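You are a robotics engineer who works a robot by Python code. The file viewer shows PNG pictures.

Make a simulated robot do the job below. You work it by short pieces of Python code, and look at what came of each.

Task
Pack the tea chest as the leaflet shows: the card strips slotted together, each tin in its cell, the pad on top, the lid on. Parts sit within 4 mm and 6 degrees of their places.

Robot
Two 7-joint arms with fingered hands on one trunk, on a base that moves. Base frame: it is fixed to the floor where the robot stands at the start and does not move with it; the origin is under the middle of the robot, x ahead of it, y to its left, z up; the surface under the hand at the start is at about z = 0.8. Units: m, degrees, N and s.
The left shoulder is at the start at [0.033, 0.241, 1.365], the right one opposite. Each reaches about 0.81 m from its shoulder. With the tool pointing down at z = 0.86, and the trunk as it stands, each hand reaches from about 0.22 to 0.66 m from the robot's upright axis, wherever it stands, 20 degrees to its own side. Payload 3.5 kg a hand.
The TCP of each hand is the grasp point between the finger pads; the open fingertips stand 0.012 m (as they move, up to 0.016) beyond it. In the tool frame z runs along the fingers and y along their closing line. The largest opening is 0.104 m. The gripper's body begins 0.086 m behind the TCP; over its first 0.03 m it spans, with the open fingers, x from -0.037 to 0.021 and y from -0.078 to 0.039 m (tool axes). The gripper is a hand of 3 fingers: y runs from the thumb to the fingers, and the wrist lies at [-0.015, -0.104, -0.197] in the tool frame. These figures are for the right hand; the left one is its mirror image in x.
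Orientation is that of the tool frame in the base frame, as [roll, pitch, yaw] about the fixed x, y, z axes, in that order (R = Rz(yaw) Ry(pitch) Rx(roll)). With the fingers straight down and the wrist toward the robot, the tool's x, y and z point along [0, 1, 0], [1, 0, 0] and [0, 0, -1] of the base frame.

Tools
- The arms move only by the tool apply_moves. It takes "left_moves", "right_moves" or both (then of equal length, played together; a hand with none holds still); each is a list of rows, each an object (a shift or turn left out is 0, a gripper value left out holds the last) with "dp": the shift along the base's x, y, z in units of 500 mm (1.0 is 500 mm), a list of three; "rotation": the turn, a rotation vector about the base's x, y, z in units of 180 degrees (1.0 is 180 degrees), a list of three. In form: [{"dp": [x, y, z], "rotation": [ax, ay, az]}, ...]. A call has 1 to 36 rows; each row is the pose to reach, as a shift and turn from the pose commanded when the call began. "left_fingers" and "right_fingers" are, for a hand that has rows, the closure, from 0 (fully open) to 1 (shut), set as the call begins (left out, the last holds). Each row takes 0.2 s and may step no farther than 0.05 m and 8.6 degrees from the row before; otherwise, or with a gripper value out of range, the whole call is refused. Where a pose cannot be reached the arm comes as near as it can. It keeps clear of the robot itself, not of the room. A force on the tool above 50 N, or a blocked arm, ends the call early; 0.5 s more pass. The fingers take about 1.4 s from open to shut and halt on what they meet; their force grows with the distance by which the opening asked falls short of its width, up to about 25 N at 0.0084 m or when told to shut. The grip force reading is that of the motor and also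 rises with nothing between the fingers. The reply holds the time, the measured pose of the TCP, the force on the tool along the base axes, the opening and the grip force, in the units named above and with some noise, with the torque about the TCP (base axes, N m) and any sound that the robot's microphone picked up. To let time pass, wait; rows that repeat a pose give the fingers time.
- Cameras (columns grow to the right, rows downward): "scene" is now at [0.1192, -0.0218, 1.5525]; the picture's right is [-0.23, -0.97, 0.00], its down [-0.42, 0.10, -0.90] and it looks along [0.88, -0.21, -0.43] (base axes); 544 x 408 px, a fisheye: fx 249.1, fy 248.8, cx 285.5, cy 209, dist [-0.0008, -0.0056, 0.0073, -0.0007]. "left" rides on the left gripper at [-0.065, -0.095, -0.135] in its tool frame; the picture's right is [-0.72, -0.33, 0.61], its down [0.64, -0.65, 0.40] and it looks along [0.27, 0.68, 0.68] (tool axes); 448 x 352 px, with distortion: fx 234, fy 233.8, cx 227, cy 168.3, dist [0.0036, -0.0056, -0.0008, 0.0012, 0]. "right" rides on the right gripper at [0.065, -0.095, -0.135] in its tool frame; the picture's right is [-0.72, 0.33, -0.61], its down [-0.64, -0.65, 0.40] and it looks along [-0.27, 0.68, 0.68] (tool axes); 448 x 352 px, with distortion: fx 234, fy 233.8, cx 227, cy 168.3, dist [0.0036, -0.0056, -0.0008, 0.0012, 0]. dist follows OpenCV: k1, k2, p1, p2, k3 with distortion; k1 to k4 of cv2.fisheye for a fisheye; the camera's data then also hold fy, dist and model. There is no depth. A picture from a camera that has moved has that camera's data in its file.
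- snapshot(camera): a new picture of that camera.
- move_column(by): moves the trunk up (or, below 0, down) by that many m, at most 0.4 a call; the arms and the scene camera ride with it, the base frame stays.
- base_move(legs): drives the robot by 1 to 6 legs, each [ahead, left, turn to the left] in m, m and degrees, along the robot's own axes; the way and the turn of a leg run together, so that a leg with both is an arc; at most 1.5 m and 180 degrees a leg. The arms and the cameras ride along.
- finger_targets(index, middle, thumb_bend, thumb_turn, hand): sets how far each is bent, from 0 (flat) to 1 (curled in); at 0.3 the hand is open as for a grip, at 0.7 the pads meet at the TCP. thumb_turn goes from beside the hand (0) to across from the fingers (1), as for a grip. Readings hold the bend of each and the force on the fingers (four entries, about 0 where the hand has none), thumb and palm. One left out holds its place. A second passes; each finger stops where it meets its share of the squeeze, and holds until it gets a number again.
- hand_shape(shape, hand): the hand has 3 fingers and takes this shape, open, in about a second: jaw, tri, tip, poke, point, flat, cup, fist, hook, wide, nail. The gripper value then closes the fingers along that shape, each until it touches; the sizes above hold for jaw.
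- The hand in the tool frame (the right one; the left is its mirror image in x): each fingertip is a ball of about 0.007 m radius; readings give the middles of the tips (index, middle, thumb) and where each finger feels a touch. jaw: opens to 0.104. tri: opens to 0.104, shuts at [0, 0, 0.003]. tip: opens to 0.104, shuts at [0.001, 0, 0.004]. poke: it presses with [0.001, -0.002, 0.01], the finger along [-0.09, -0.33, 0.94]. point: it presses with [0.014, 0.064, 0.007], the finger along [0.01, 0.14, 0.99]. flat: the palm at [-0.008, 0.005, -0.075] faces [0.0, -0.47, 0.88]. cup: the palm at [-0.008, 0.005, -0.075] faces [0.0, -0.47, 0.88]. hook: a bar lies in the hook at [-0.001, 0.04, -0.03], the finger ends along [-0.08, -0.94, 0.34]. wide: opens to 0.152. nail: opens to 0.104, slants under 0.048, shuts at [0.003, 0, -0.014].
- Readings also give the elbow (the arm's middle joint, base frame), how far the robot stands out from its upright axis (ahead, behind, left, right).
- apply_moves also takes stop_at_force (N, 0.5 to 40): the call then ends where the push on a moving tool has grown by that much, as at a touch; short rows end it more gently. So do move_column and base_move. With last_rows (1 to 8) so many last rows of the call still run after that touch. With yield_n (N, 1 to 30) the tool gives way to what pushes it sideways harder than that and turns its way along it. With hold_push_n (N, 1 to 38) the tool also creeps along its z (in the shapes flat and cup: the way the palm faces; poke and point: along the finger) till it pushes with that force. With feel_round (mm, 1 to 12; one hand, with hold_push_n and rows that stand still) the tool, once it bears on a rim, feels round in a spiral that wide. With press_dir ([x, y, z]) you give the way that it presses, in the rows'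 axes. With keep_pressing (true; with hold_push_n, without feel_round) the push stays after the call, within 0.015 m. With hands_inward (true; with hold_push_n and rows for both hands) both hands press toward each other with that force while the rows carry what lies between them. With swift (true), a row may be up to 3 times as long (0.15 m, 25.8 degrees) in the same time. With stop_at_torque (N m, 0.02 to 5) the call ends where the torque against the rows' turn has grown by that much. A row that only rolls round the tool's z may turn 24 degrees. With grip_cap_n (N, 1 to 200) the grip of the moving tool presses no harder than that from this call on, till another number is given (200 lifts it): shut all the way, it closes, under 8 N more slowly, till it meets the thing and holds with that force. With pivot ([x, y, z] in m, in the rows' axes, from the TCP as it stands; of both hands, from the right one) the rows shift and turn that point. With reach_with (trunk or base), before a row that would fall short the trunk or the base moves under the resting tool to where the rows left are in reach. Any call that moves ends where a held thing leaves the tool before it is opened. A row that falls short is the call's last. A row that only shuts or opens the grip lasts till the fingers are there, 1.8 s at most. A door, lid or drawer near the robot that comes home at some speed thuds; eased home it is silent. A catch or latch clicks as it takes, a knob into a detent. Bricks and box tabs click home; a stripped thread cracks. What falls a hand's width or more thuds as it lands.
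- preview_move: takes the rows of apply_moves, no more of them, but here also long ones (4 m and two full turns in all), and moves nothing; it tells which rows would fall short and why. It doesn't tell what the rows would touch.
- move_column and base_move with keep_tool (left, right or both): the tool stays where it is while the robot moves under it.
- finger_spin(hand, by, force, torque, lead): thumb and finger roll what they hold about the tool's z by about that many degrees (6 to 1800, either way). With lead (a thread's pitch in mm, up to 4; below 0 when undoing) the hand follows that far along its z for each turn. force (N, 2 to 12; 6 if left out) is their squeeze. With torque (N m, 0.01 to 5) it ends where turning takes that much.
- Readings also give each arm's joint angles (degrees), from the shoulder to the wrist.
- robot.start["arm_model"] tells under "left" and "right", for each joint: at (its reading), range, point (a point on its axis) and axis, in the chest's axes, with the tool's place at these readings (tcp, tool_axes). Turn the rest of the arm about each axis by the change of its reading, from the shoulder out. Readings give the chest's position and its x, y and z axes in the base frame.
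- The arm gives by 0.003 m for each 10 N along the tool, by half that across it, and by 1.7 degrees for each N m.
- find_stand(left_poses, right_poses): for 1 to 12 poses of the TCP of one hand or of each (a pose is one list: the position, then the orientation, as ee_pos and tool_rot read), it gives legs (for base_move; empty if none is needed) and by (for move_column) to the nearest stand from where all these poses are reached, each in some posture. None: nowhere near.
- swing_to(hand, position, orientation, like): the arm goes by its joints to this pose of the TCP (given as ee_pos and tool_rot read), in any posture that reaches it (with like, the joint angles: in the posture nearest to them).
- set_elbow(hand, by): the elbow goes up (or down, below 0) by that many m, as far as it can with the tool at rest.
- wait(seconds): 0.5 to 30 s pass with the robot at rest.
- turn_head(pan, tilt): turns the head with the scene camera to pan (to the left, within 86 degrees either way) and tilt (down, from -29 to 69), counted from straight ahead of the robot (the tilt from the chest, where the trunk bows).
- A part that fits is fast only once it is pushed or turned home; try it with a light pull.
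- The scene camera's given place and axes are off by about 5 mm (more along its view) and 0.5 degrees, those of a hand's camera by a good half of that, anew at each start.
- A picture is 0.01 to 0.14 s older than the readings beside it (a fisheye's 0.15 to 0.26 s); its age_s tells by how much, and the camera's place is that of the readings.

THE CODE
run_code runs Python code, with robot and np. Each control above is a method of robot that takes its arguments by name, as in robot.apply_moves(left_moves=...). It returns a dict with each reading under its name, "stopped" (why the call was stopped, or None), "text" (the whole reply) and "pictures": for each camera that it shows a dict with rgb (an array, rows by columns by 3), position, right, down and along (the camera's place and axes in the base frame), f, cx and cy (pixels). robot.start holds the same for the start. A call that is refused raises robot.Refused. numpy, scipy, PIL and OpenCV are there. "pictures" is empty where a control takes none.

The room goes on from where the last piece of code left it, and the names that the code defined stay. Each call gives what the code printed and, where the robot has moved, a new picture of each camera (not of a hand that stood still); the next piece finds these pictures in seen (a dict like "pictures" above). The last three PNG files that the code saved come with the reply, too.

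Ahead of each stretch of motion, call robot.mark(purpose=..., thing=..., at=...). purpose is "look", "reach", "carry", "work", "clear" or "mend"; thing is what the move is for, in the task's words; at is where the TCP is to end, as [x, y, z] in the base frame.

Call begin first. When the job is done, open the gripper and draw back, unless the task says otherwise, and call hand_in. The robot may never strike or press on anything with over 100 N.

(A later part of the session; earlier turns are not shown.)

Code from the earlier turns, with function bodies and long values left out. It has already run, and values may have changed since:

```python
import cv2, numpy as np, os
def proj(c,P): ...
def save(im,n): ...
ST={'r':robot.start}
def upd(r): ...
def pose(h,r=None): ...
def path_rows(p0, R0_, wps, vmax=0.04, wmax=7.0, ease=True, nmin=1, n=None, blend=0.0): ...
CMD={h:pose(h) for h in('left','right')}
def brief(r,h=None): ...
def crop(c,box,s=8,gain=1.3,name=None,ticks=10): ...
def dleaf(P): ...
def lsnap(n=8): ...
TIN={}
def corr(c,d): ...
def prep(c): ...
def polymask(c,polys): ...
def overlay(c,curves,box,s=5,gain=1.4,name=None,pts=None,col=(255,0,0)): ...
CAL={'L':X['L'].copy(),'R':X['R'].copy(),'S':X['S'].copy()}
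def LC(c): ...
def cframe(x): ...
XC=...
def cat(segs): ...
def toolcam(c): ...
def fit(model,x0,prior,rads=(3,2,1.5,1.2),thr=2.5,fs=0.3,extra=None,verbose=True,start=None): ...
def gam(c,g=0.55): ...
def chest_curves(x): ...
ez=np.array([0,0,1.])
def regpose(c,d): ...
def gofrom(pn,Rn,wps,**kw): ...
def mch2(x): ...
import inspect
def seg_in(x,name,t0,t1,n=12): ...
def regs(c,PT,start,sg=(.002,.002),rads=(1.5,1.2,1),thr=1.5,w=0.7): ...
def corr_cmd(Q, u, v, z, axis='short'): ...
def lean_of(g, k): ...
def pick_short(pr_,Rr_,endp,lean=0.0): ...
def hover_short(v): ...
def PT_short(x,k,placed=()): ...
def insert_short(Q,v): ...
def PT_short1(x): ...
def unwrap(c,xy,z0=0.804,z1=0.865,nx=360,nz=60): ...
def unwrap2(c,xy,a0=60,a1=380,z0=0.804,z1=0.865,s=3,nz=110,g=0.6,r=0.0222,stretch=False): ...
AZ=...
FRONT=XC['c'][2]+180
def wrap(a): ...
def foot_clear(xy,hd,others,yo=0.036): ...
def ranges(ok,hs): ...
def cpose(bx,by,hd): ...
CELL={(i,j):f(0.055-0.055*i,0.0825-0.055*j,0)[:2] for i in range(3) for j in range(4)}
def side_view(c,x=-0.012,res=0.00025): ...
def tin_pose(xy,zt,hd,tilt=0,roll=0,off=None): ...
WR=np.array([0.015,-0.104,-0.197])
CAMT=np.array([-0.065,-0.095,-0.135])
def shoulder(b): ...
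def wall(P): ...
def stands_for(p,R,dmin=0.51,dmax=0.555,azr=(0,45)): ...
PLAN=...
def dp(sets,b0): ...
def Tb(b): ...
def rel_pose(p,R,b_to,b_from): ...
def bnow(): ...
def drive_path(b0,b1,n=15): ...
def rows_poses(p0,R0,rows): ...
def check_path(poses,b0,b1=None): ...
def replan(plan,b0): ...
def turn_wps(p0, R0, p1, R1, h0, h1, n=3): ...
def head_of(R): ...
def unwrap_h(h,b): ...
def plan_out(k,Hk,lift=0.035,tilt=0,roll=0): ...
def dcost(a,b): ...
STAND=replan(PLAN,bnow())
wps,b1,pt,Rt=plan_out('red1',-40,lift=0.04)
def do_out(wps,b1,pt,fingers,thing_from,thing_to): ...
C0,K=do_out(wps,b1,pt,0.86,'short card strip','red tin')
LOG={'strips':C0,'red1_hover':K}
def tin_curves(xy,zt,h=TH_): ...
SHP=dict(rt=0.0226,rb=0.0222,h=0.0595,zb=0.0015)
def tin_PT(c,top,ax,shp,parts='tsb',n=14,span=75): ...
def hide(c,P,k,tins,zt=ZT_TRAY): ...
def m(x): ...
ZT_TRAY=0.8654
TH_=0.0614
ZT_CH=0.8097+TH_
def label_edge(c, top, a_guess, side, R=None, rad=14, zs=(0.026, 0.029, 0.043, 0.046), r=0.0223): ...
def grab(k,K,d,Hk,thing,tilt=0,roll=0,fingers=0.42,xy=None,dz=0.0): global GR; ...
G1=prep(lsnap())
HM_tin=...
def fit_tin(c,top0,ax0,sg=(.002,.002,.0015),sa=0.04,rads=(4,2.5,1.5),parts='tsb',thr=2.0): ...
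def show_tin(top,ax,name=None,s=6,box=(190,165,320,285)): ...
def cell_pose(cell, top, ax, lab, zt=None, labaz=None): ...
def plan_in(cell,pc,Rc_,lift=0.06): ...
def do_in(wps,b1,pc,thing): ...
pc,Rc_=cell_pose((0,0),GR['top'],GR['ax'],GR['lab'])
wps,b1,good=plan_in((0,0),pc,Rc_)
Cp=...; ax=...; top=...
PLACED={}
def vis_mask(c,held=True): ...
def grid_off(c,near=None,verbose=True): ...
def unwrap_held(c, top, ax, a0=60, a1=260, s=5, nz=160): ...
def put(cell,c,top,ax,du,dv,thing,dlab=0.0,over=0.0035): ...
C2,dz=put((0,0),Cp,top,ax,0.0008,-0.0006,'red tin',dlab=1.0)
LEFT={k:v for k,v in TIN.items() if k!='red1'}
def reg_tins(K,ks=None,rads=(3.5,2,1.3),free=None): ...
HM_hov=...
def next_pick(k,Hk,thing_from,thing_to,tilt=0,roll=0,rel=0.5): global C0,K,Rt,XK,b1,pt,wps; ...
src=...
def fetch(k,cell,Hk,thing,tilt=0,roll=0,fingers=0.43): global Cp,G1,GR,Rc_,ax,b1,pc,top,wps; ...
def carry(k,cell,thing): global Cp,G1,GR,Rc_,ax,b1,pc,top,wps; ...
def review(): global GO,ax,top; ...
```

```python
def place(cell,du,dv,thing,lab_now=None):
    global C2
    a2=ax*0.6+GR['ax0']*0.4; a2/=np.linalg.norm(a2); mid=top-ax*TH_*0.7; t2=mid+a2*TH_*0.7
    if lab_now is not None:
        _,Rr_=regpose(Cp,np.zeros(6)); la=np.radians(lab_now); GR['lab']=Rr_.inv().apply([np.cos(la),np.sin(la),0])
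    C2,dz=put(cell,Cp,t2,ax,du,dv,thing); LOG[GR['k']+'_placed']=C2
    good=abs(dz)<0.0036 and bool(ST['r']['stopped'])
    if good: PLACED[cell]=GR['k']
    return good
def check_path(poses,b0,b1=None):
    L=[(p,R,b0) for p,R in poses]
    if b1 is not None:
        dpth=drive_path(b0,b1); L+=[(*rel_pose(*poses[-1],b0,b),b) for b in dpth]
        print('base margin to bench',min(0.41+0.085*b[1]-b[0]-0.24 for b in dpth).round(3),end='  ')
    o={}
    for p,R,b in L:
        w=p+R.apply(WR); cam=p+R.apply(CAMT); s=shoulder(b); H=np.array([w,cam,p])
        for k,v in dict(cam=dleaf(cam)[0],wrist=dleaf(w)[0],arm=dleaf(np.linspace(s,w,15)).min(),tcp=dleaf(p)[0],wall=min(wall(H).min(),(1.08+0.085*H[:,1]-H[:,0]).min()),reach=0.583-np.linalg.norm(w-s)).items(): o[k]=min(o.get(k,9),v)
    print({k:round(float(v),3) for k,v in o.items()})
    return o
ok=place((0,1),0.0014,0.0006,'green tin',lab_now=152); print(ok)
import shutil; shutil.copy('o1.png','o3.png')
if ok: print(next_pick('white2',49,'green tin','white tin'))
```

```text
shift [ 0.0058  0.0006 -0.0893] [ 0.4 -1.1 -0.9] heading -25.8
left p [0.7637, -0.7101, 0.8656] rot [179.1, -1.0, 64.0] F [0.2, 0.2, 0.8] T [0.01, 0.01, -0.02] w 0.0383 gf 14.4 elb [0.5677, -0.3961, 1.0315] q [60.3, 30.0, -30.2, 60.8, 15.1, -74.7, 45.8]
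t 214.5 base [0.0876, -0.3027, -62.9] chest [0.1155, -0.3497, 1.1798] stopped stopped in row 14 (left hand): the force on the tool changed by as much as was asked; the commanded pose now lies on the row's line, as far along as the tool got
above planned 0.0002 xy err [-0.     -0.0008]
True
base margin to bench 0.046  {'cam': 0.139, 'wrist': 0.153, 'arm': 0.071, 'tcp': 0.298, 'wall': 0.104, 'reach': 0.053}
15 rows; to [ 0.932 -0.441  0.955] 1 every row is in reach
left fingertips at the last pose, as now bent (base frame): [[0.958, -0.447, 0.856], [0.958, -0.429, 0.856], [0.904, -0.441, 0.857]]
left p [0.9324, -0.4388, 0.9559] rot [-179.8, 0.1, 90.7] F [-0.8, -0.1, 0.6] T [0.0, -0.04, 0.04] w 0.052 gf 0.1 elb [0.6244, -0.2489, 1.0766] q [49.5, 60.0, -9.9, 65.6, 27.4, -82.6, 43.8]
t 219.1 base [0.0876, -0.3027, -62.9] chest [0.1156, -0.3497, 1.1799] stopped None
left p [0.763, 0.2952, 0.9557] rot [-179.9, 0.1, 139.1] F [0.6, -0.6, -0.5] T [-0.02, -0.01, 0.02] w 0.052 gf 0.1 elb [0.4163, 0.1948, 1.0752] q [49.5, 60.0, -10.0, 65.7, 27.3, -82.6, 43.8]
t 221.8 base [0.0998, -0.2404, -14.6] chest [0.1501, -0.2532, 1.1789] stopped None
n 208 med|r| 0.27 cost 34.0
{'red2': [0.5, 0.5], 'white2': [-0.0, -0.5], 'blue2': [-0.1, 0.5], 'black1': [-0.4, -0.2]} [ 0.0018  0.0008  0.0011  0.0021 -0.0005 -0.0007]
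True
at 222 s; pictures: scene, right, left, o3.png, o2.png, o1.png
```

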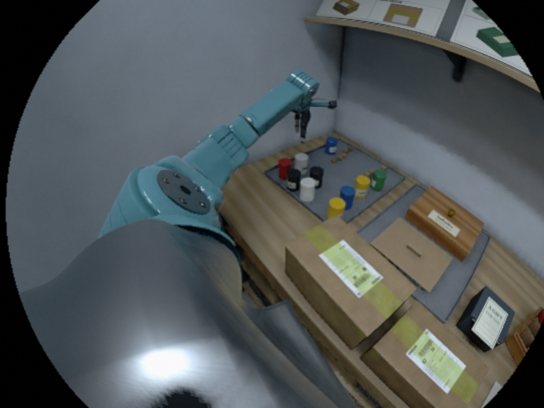

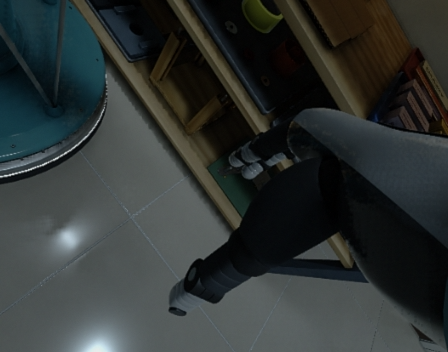

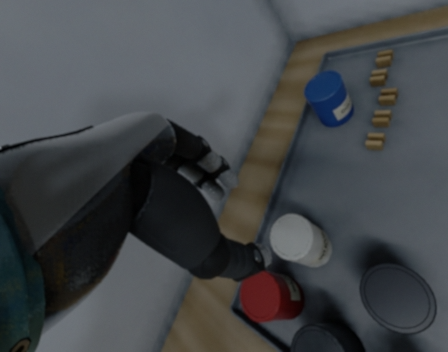

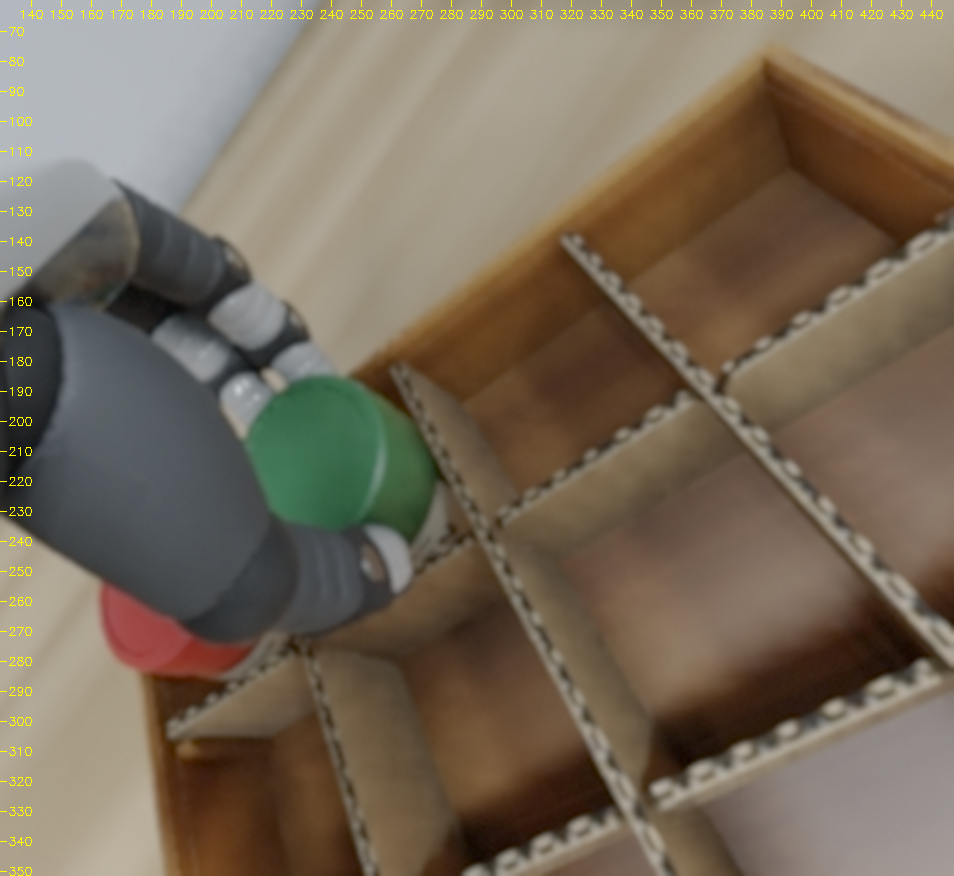

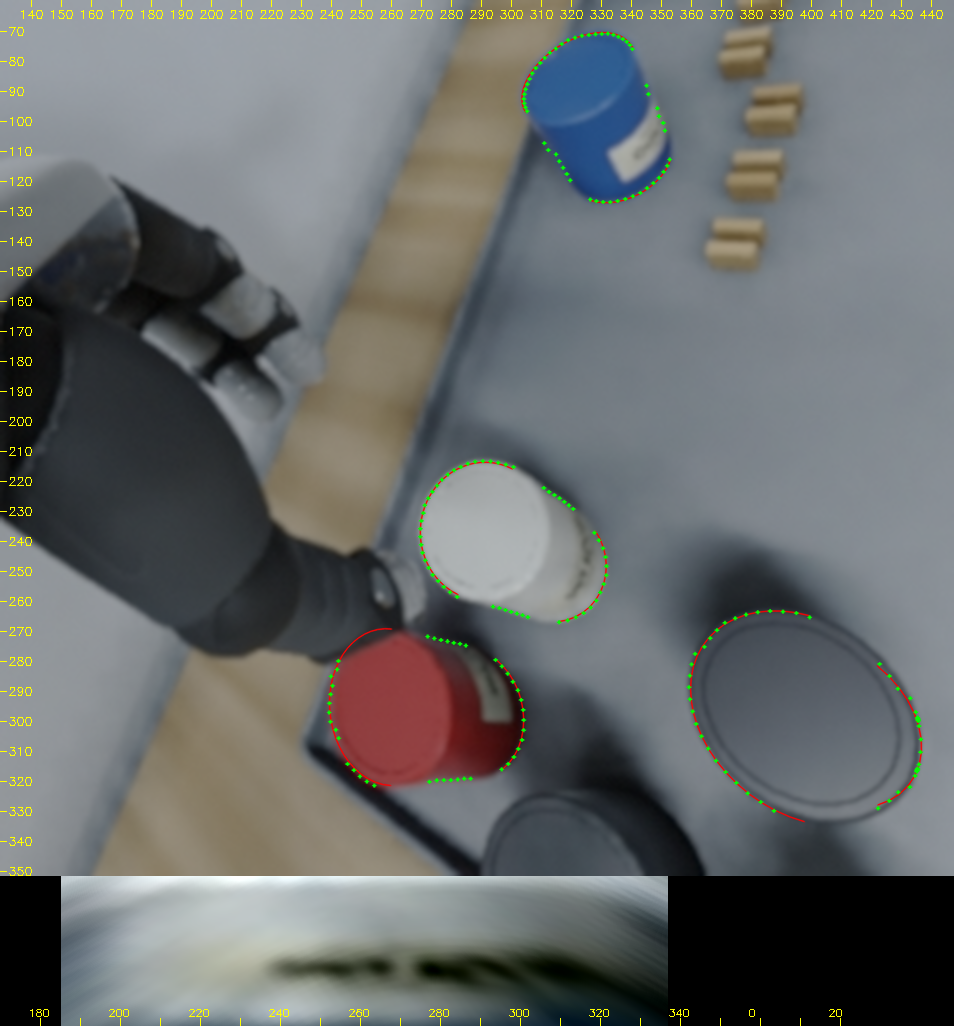

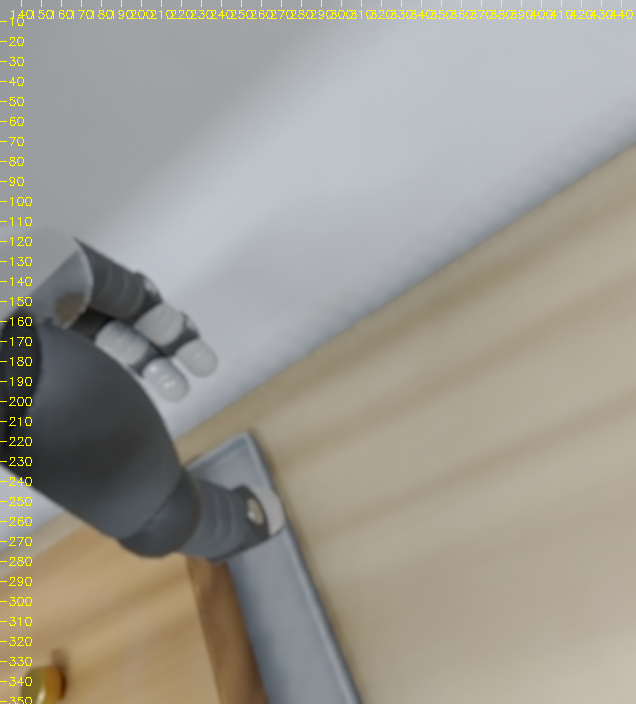

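```python
print(np.round(label_edge(corr(K,CAL['L']+XK['d']),np.r_[XK['red2'],ZT_TRAY],282,-1,zs=(0.029,0.032,0.04,0.043)),1))
src=inspect.getsource(plan_in).replace("and o['wall']>0.08","and o['wall']>0.08 and o['arm']>0.085"); exec(src)
print(fetch('white2',(0,2),54,'white tin'))
```

```text
[282.   -7.3   5.6]
foot clearance 0.0221 shift [ 0.0049 -0.0019 -0.0943] 5.2
left p [0.7667, 0.2939, 0.8607] rot [-179.7, 0.2, 144.0] F [-0.7, -0.2, 0.1] T [0.03, -0.01, 0.02] w 0.0582 gf 0.1 elb [0.4188, 0.1712, 1.0437] q [44.8, 53.5, -11.3, 57.1, 21.0, -72.7, 51.6]
t 223.7 base [0.0998, -0.2403, -14.6] chest [0.15, -0.2528, 1.1789] stopped None
0.0395 [[-0.0066, 0.0255, 0.0039], [0.011, 0.0268, 0.0035], [0.0007, -0.0282, 0.0028]] [7.3, 3.4, 0.0, 0.0, 11.2, 0.1] [-0.1, -0.7, 0.7]
place heading -74.9
base margin to bench 0.025  {'cam': 0.132, 'wrist': 0.219, 'arm': 0.121, 'tcp': 0.25, 'wall': 0.161, 'reach': 0.047}
23 rows; to [ 0.82  -0.143  0.955] -37 min x by the cartons 0.797 every row is in reach
left p [0.8201, -0.1424, 0.9542] rot [179.9, 0.0, 53.0] F [0.4, 0.5, -0.1] T [0.04, -0.03, 0.04] w 0.0386 gf 13.8 elb [0.5027, 0.0356, 1.0588] q [68.0, 27.9, -29.0, 65.8, 48.9, -76.8, -9.1]
t 230.0 base [0.0998, -0.2403, -14.6] chest [0.1495, -0.2524, 1.1803] stopped None
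[8.1, 4.7, 0.0, 0.0, 12.8, 0.0] 0.0386
left p [0.7353, -0.7571, 0.9545] rot [179.9, -0.1, 15.1] F [-0.8, 0.4, -0.1] T [0.02, 0.0, 0.03] w 0.0388 gf 14.3 elb [0.595, -0.4239, 1.0587] q [67.9, 28.0, -29.0, 65.9, 48.9, -76.8, -9.0]
t 232.3 base [0.1056, -0.3891, -52.9] chest [0.1375, -0.4318, 1.1807] stopped None
tin top [ 0.0006 -0.0019 -0.0056] sd [0.0006 0.001  0.0009] tilt [1.2 0.3] sd [0.6 0.8] bottom [-0.0006 -0.0022  0.0558] n 36 rms 0.34
u [(28, 28, 1.7), (28, -28, 2.0), (28, -82, 2.4), (-28, 28, 1.6), (-28, -28, 1.9), (-28, -82, 2.2)]
v [(0, 0, 0.3), (0, -55, 0.2), (-55, 0, -0.1), (-55, -55, 0.2)]
grid [np.float64(0.002), np.float64(0.0002)]
True
at 232 s; pictures: scene, right, left, o1.png
```

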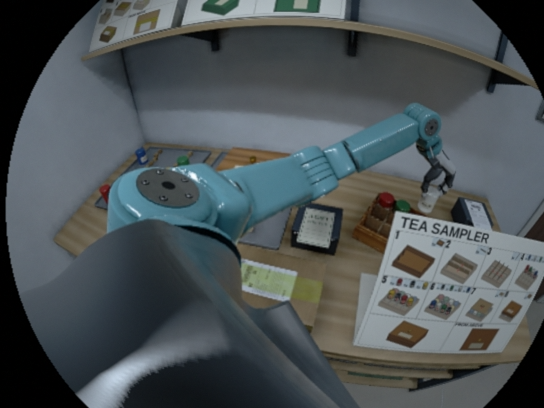

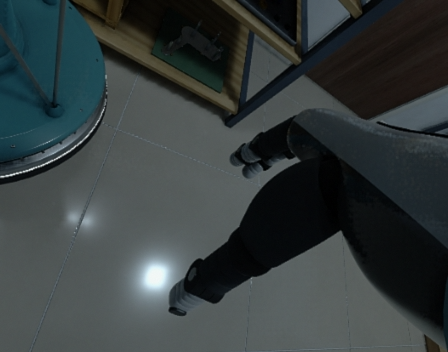

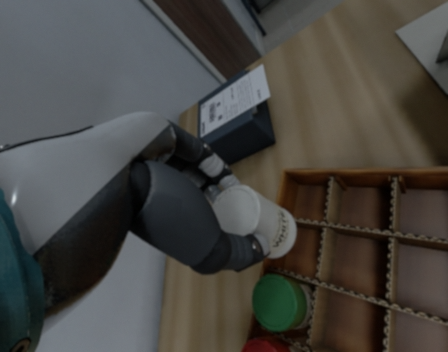

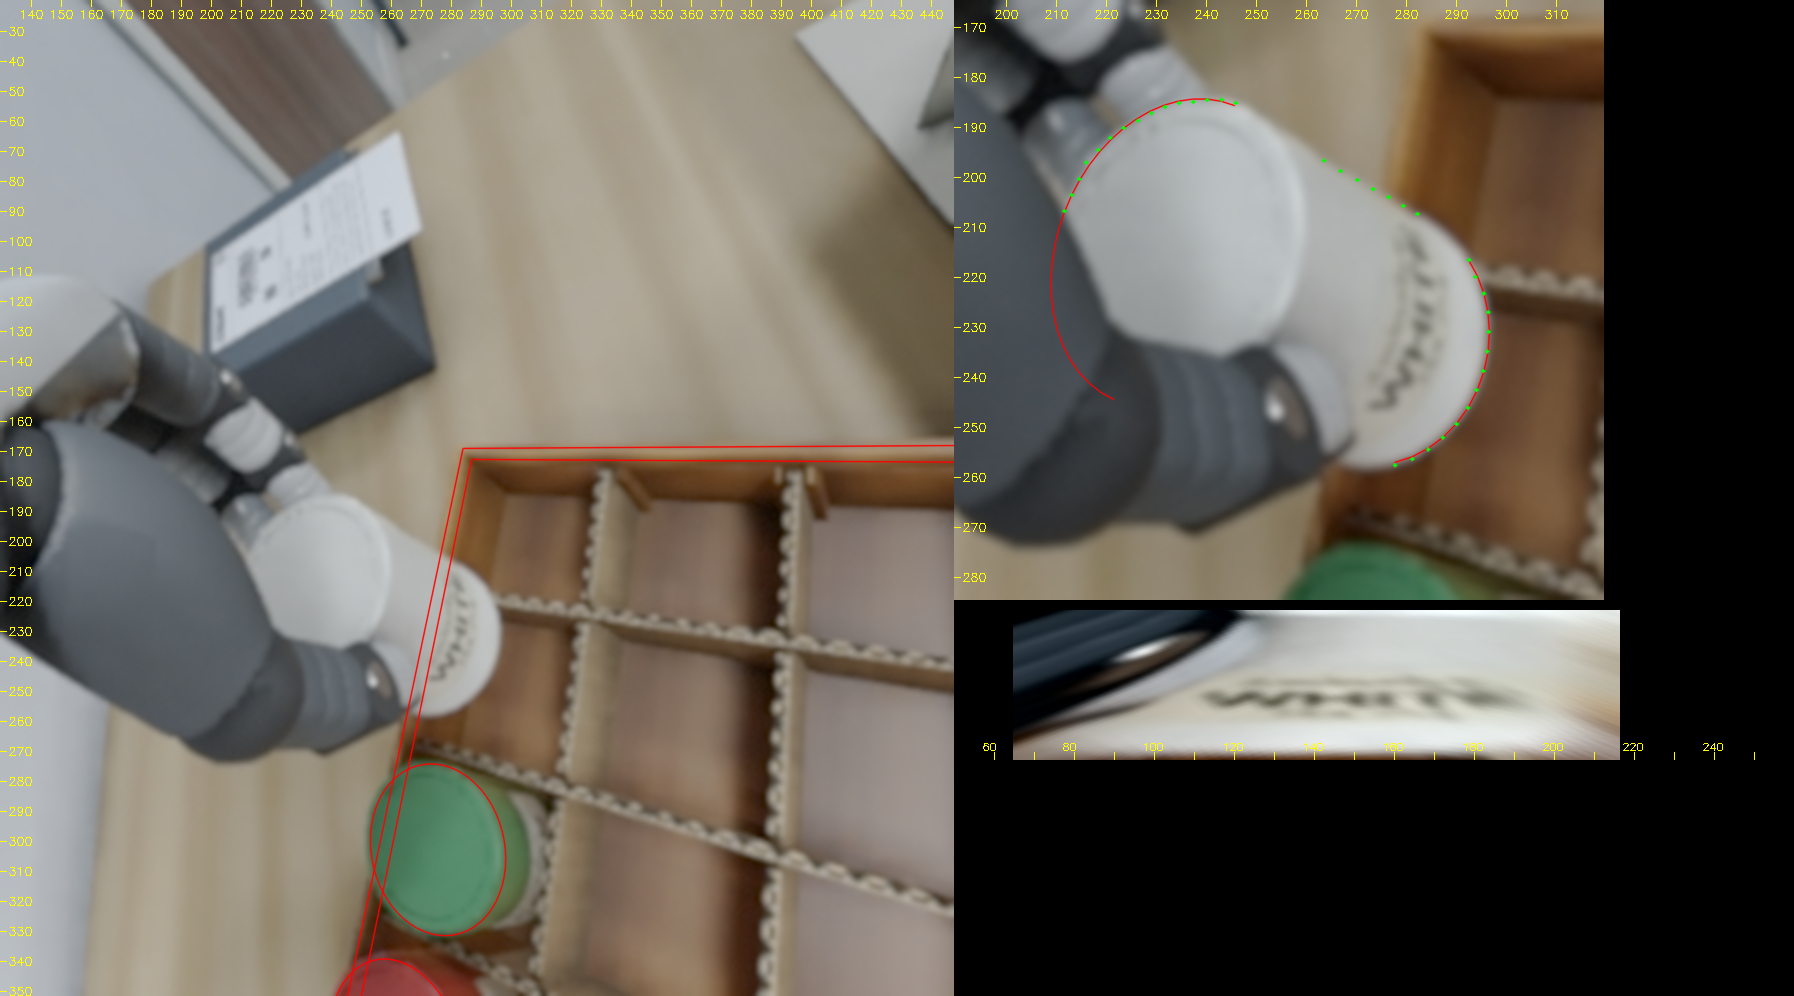

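```python
def fit_tin(c,top0,ax0,sg=(.0007,.0007,.002),sa=0.04,rads=(4,2.5,1.5),parts='tsb',thr=2.0):
    tc=toolcam(polymask(gam(c,0.7),HM_tin))
    def shp(x): return dict(SHP,rt=SHP['rt']+x['dr'],rb=SHP['rb']+x['dr'])
    def m(x):
        ax=np.array(ax0)+np.r_[x['a'],0]; P,T=tin_PT(tc,x['top'],ax,shp(x),parts); return [(tc,P,T,0.6)]
    st,sd,E,rr=fit(m,dict(top=np.array(top0,float),a=np.zeros(2),dr=0.0),dict(top=np.array(sg),a=sa,dr=0.0005),rads=rads,thr=thr,verbose=False,fs=0.4)
    ax=np.array(ax0)+np.r_[st['a'],0]; ax/=np.linalg.norm(ax)
    print('tin top',st['top'].round(4),'dr',round(st['dr'],4),'tilt',np.degrees(st['a']).round(1),'sd',np.degrees(sd['a']).round(1),'bottom',(st['top']-ax*TH_).round(4),'n',len(rr[0]),'rms',np.std(rr[0]).round(2))
    fit_tin.E=E[0][0][E[0][2]]; fit_tin.tc=tc
    return st['top'],ax
for k in('red1','green2','white2'): top,ax=fit_tin(LOG[k+'_cell'],[0.0024,-0.0006,-0.004],[0,0,-1.])
f=cframe(XC); XC['c']=np.r_[f(0.0013,0.0001,0)[:2],XC['c'][2]+0.25]; FRONT=XC['c'][2]+180
f=cframe(XC); CELL={(i,j):f(0.0548-0.0548*i,0.0825-0.055*j,0)[:2] for i in range(3) for j in range(4)}
for k in('red1','green2','white2'): grid_off(LC(LOG[k+'_cell']))
```

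```text
tin top [ 0.0025 -0.0007 -0.004 ] dr -0.0004 tilt [0.2 1.9] sd [0.5 0.7] bottom [ 0.0023 -0.0027  0.0574] n 35 rms 0.31
tin top [ 0.002  -0.0003 -0.0048] dr -0.0001 tilt [1.4 1.4] sd [0.5 0.7] bottom [ 0.0004 -0.0018  0.0566] n 35 rms 0.22
tin top [ 0.0019 -0.0007 -0.0032] dr 0.0007 tilt [ 1.3 -0.1] sd [0.5 0.7] bottom [ 0.0006 -0.0006  0.0582] n 36 rms 0.29
u [(28, 82, 0.1), (28, 28, 0.1), (28, -28, 0.0), (28, -82, 0.1), (-28, 82, -0.2), (-28, 28, -0.2), (-28, -28, -0.2)]
v [(55, 0, -0.7), (55, -55, 0.0), (0, 0, -0.4), (-55, 55, -1.0), (-55, 0, -0.9)]
u [(28, 82, 1.0), (28, -28, 0.8), (28, -82, 0.7), (-28, 28, 0.3), (-28, -28, 0.2)]
v [(55, 0, 1.0), (0, 0, 0.7), (-55, 55, -0.0), (-55, 0, -0.0)]
u [(28, -28, 0.5), (28, -82, 0.7), (-28, 28, 0.4), (-28, -28, 0.5), (-28, -82, 0.6)]
v [(0, 0, 0.2), (0, -55, 0.2), (-55, 0, -0.2), (-55, -55, 0.2)]
at 232 s; pictures: none, as the robot has not moved
```

```python
def review():
    global top,ax,GO
    t0=np.array([0.0024,-0.0006,-0.004]); top,ax=fit_tin(Cp,t0,GR['ax']); a=show_tin(top,ax,None,5,(190,165,320,285)); u=unwrap_held(Cp,top,ax,a0=50,a1=260,s=4,nz=150)
    GO=grid_off(LC(Cp)); print('grid',[np.median(GO[k][:,2]).round(4) if len(GO[k]) else None for k in 'uv'])
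    b=overlay(LC(gam(Cp)),chest_curves(XC)[:2]+[tin_curves(CELL[j],ZT_CH)[0] for j in PLACED],(130,20,448,352),3,1.1)
    W=np.zeros((996,954+840,3),np.uint8); W[:,:954]=b; W[:600,954:954+650]=a; W[610:760,954:]=u; save(W,'o1.png')
AZ['red2']=346
ok=place((0,2),0.0003,0.0002,'white tin',lab_now=152); print(ok); shutil.copy('o1.png','o3.png')
if ok:
    STAND.update(replan(PLAN[3:],bnow()))
    print(next_pick('blue1',-81,'white tin','blue tin'))
```

```text
shift [ 0.0016  0.0022 -0.0868] [ 0.3 -0.7 -0.6] heading -75.6
left p [0.7362, -0.7575, 0.8668] rot [179.9, -0.6, 14.6] F [-0.1, -0.3, 1.0] T [0.03, 0.03, -0.02] w 0.0381 gf 14.1 elb [0.5831, -0.4162, 1.0269] q [60.4, 26.4, -29.3, 60.8, 47.7, -66.0, -13.9]
t 237.1 base [0.1056, -0.3894, -52.9] chest [0.1373, -0.4323, 1.1806] stopped stopped in row 14 (left hand): the force on the tool changed by as much as was asked; the commanded pose now lies on the row's line, as far along as the tool got
above planned -0.0009 xy err [-0.0007 -0.0026]
True
base margin to bench 0.027  {'cam': 0.135, 'wrist': 0.202, 'arm': 0.089, 'tcp': 0.273, 'wall': 0.184, 'reach': 0.054}
14 rows; to [ 0.806 -0.481  0.955] -114 every row is in reach
left fingertips at the last pose, as now bent (base frame): [[0.79, -0.503, 0.856], [0.806, -0.509, 0.856], [0.817, -0.456, 0.857]]
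left p [0.8052, -0.4816, 0.9558] rot [179.8, 0.0, -23.9] F [0.3, 0.2, 0.1] T [0.03, 0.01, 0.0] w 0.0516 gf 0.2 elb [0.622, -0.2606, 1.0833] q [53.8, 57.7, -11.9, 61.1, 87.5, -99.1, -71.1]
t 241.6 base [0.1056, -0.3894, -52.9] chest [0.138, -0.4335, 1.1803] stopped None
left p [0.7383, 0.0733, 0.9559] rot [179.9, 0.1, 8.9] F [-0.6, 0.4, 0.6] T [-0.01, 0.0, -0.02] w 0.0516 gf 0.0 elb [0.4703, 0.1626, 1.0784] q [54.0, 57.6, -12.1, 61.0, 87.2, -99.2, -71.1]
t 243.9 base [0.1007, -0.2277, -20.1] chest [0.1512, -0.2458, 1.1801] stopped None
n 130 med|r| 0.207 cost 17.3
{'green1': [0.2, -0.5], 'blue1': [0.2, 0.4], 'yellow1': [-0.2, 0.5], 'yellow2': [0.0, -0.3]} [ 0.0004 -0.0006  0.0002  0.0012  0.0018 -0.0017]
True
at 244 s; pictures: scene, right, left, o3.png, o2.png, o1.png
```

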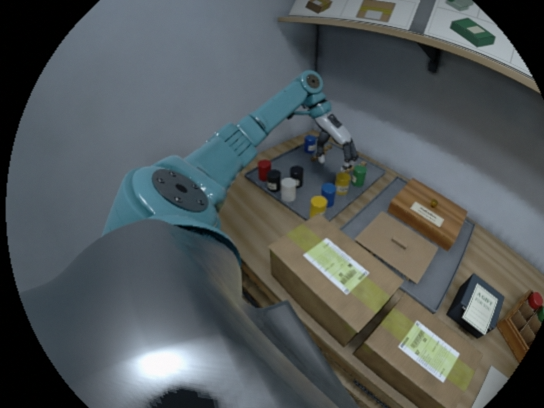

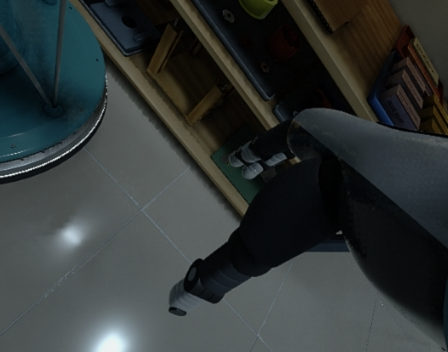

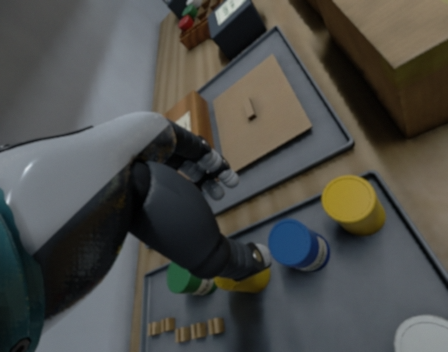

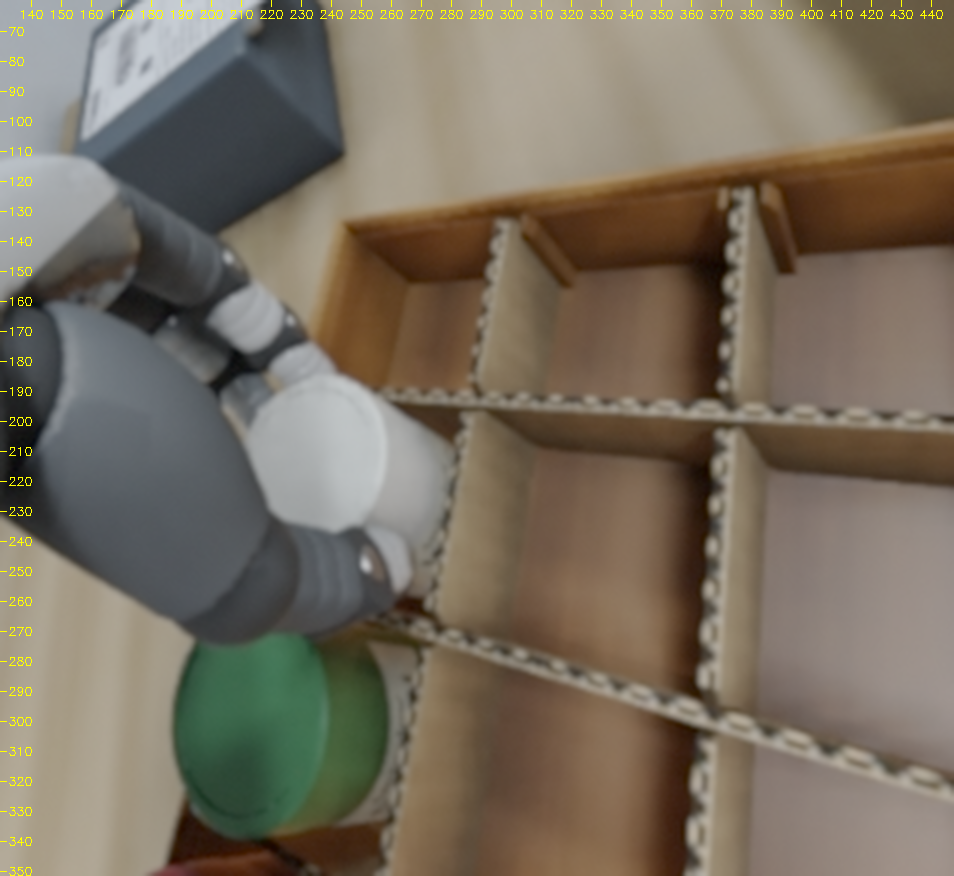

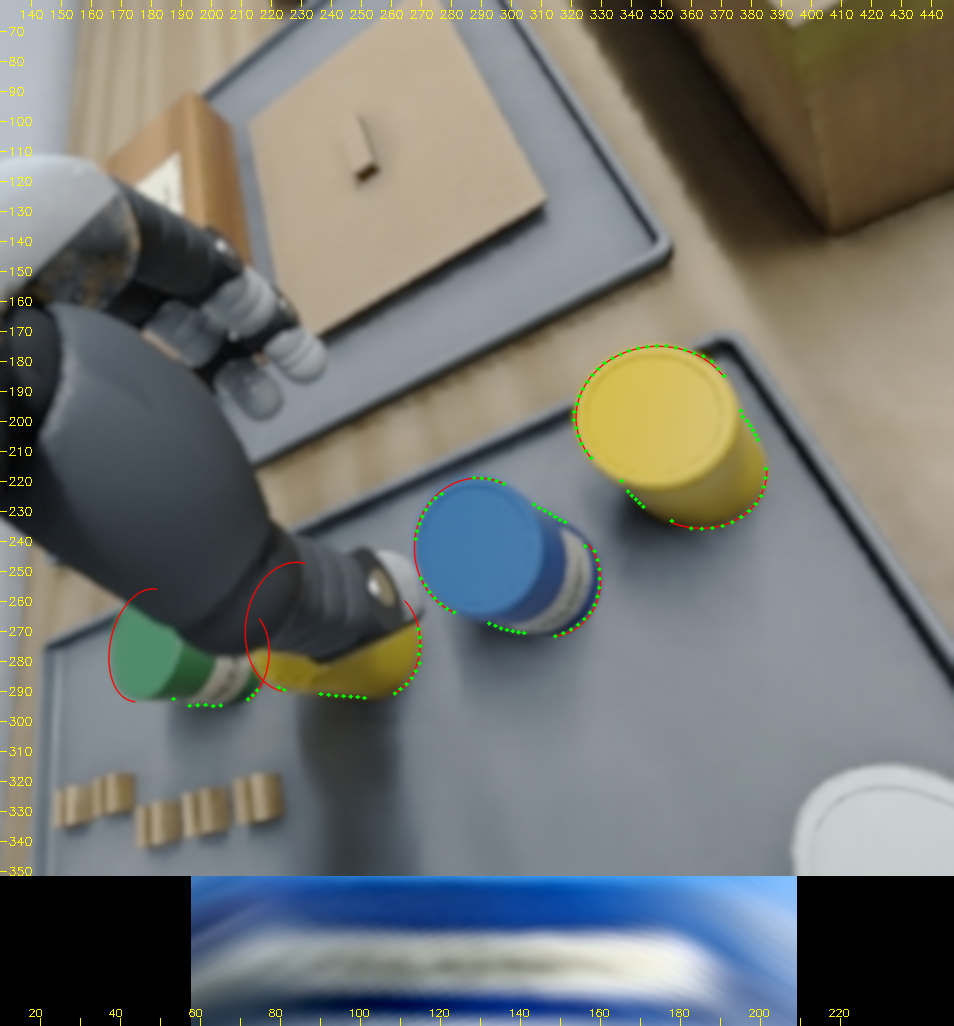

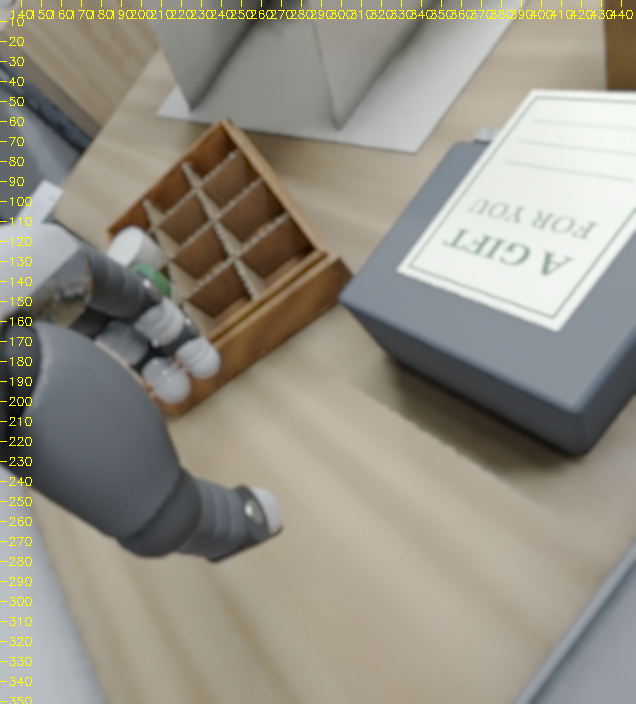

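```python
print(fetch('blue1',(0,3),-81,'blue tin'))
```

```text
foot clearance 0.0397 shift [-0.0008  0.0015 -0.0948] 0.3
left p [0.7382, 0.076, 0.8615] rot [-179.9, -0.3, 8.8] F [0.2, 0.6, -0.2] T [-0.01, 0.02, 0.02] w 0.0581 gf 0.0 elb [0.4591, 0.1535, 1.0466] q [45.2, 53.7, -11.4, 55.4, 85.6, -90.1, -80.5]
t 245.7 base [0.1007, -0.2274, -20.1] chest [0.1511, -0.2457, 1.1801] stopped None
0.0386 [[-0.0057, 0.0268, 0.0038], [0.011, 0.0269, 0.0038], [0.0004, -0.0267, 0.0031]] [8.2, 4.7, 0.0, 0.1, 12.6, 0.0] [-0.3, 0.3, -0.3]
place heading -48.2
base margin to bench 0.038  {'cam': 0.092, 'wrist': 0.161, 'arm': 0.094, 'tcp': 0.232, 'wall': 0.178, 'reach': 0.046}
16 rows; to [ 0.866 -0.145  0.955] -6 min x by the cartons 0.75 every row is in reach
left p [0.866, -0.1438, 0.9558] rot [179.9, -0.3, 84.0] F [0.2, -0.1, -0.4] T [-0.03, -0.03, 0.01] w 0.0381 gf 14.5 elb [0.5303, 0.0068, 1.059] q [68.5, 27.3, -28.9, 64.7, 26.6, -79.7, 24.1]
t 250.8 base [0.1007, -0.2274, -20.1] chest [0.1512, -0.2456, 1.18] stopped None
[8.2, 5.6, 0.1, 0.0, 13.4, 0.0] 0.0381
left p [0.7116, -0.8059, 0.9565] rot [179.8, 0.0, 41.6] F [-0.7, 0.1, 0.1] T [-0.01, 0.03, 0.03] w 0.038 gf 13.5 elb [0.5611, -0.4646, 1.0615] q [68.3, 27.3, -28.7, 64.8, 26.6, -79.5, 24.3]
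t 253.2 base [0.0875, -0.3543, -62.5] chest [0.1121, -0.3984, 1.1803] stopped None
tin top [ 0.0034 -0.001  -0.0051] dr -0.0004 tilt [1.1 1.5] sd [0.5 0.7] bottom [ 0.0022 -0.0026  0.0563] n 35 rms 0.26
u [(28, -82, -0.4), (-28, -82, -0.6)]
v [(-55, 0, -1.1)]
grid [np.float64(-0.0005), np.float64(-0.0011)]
True
at 253 s; pictures: scene, right, left, o1.png
```

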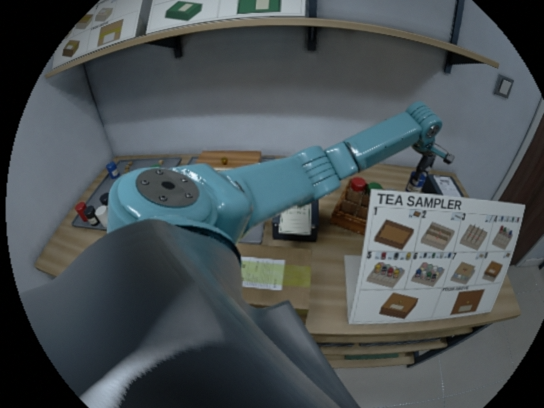

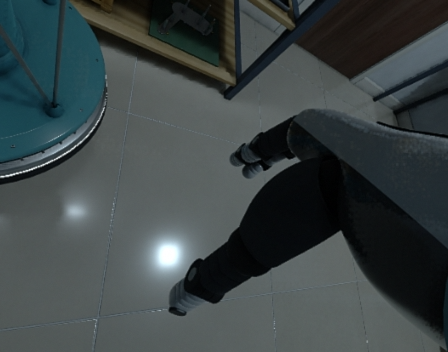

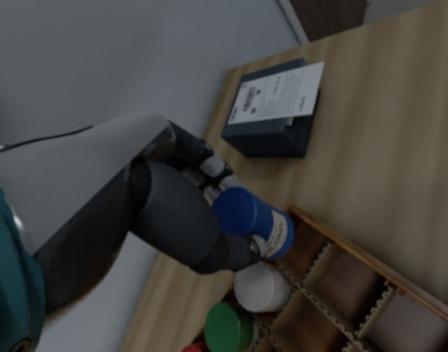

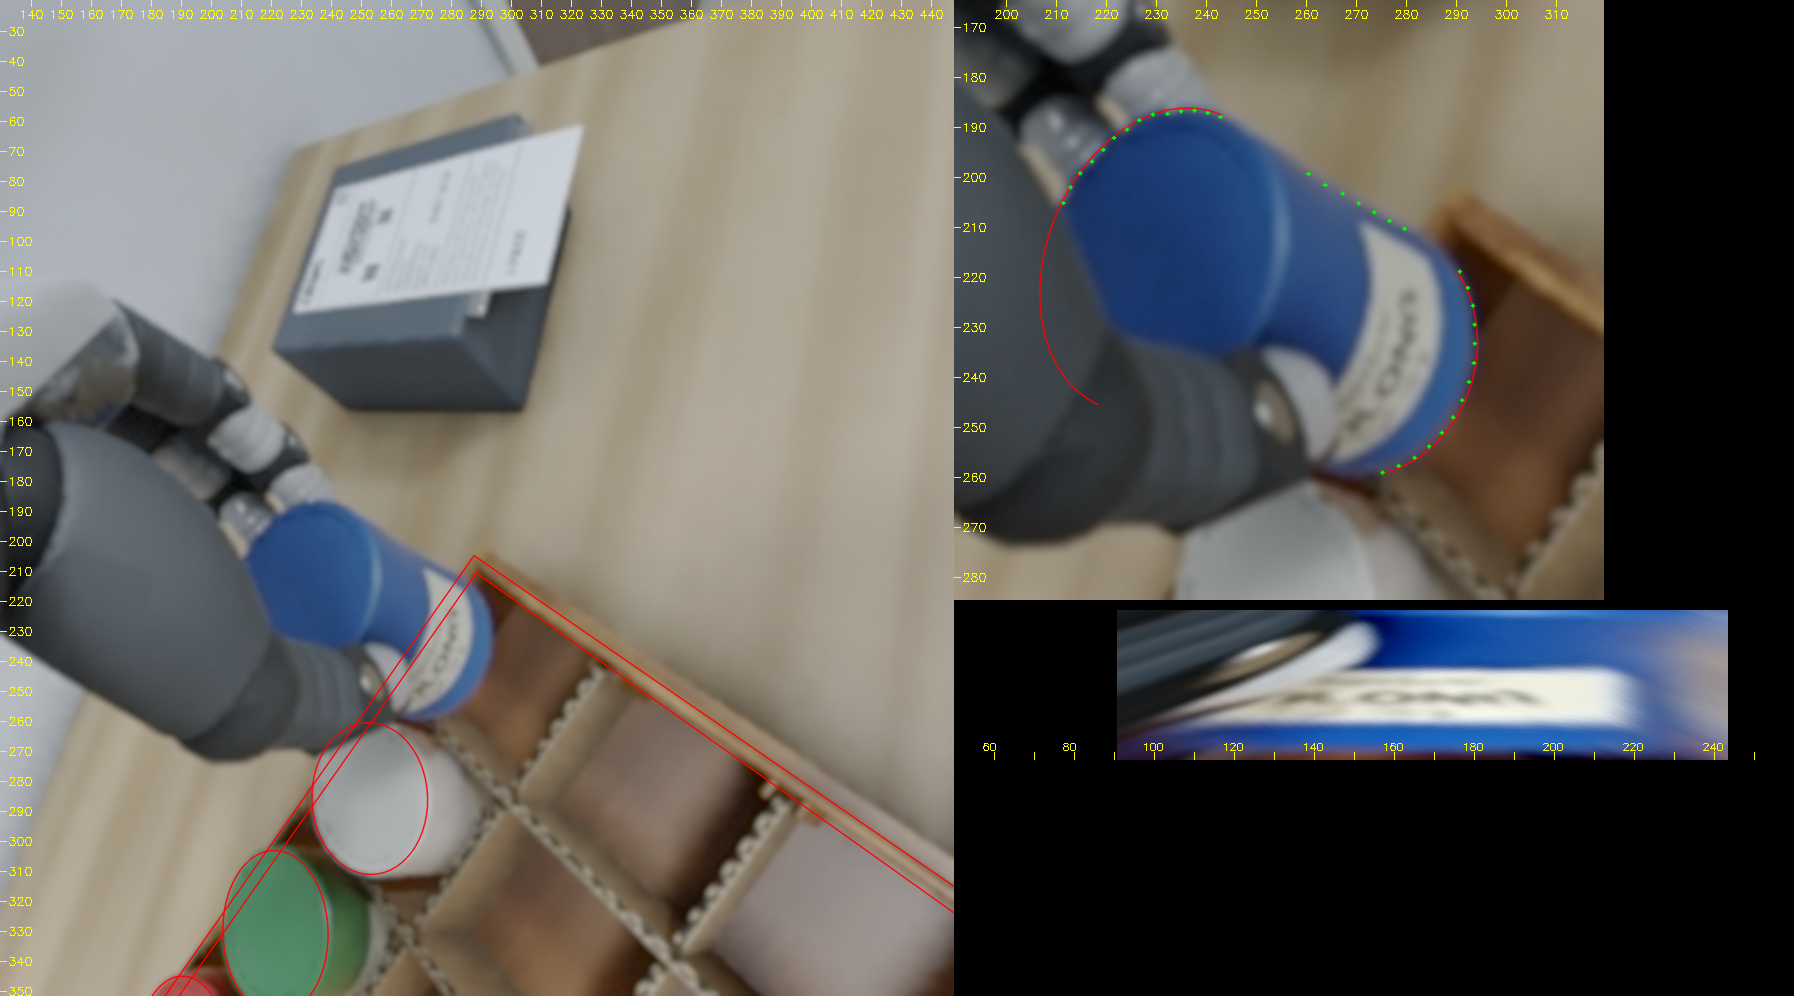

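```python
ok=place((0,3),-0.0005,-0.001,'blue tin',lab_now=152.5); print(ok); shutil.copy('o1.png','o3.png')
if ok:
    STAND.update(replan(PLAN[4:],bnow()))
    print(next_pick('yellow1',-36,'blue tin','yellow tin'))
```

```text
shift [ 0.0004 -0.0006 -0.0894] [-0.1 -1.  -1.1] heading -49.6
left p [0.7102, -0.8063, 0.8673] rot [179.2, -0.6, 40.5] F [-0.1, 0.5, 0.3] T [0.01, 0.04, 0.0] w 0.038 gf 14.1 elb [0.5502, -0.4598, 1.0278] q [60.8, 25.7, -29.5, 59.8, 23.8, -67.3, 24.1]
t 257.9 base [0.0874, -0.3545, -62.6] chest [0.1117, -0.3989, 1.1802] stopped stopped in row 14 (left hand): the force on the tool changed by as much as was asked; the commanded pose now lies on the row's line, as far along as the tool got
above planned 0.0002 xy err [-0.0018  0.0002]
True
base margin to bench 0.03  {'cam': 0.095, 'wrist': 0.137, 'arm': 0.045, 'tcp': 0.258, 'wall': 0.161, 'reach': 0.056}
13 rows; to [ 0.842 -0.573  0.955] -79 every row is in reach
left fingertips at the last pose, as now bent (base frame): [[0.839, -0.599, 0.855], [0.856, -0.596, 0.855], [0.835, -0.547, 0.856]]
left p [0.8393, -0.5735, 0.9541] rot [179.8, 0.0, 11.3] F [-1.0, -0.1, 0.4] T [0.0, -0.04, 0.03] w 0.0503 gf 0.0 elb [0.6226, -0.3033, 1.0747] q [50.4, 58.2, -7.8, 62.8, 71.0, -78.8, -34.6]
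t 262.2 base [0.0874, -0.3545, -62.6] chest [0.1117, -0.3989, 1.1802] stopped None
left p [0.8197, 0.0707, 0.9546] rot [179.9, 0.0, 54.3] F [0.2, 0.0, -0.4] T [-0.01, 0.01, 0.0] w 0.0503 gf 0.0 elb [0.4757, 0.1212, 1.0783] q [50.5, 58.2, -7.9, 62.7, 70.9, -78.8, -34.6]
t 264.7 base [0.1229, -0.2817, -19.8] chest [0.1674, -0.2966, 1.1808] stopped None
n 74 med|r| 0.204 cost 7.4
{'green1': [0.0, 0.0], 'yellow1': [-0.2, 0.3]} [ 0.0003 -0.0007  0.0007  0.0008 -0.0003  0.0004]
True
at 265 s; pictures: scene, right, left, o3.png, o2.png, o1.png
```

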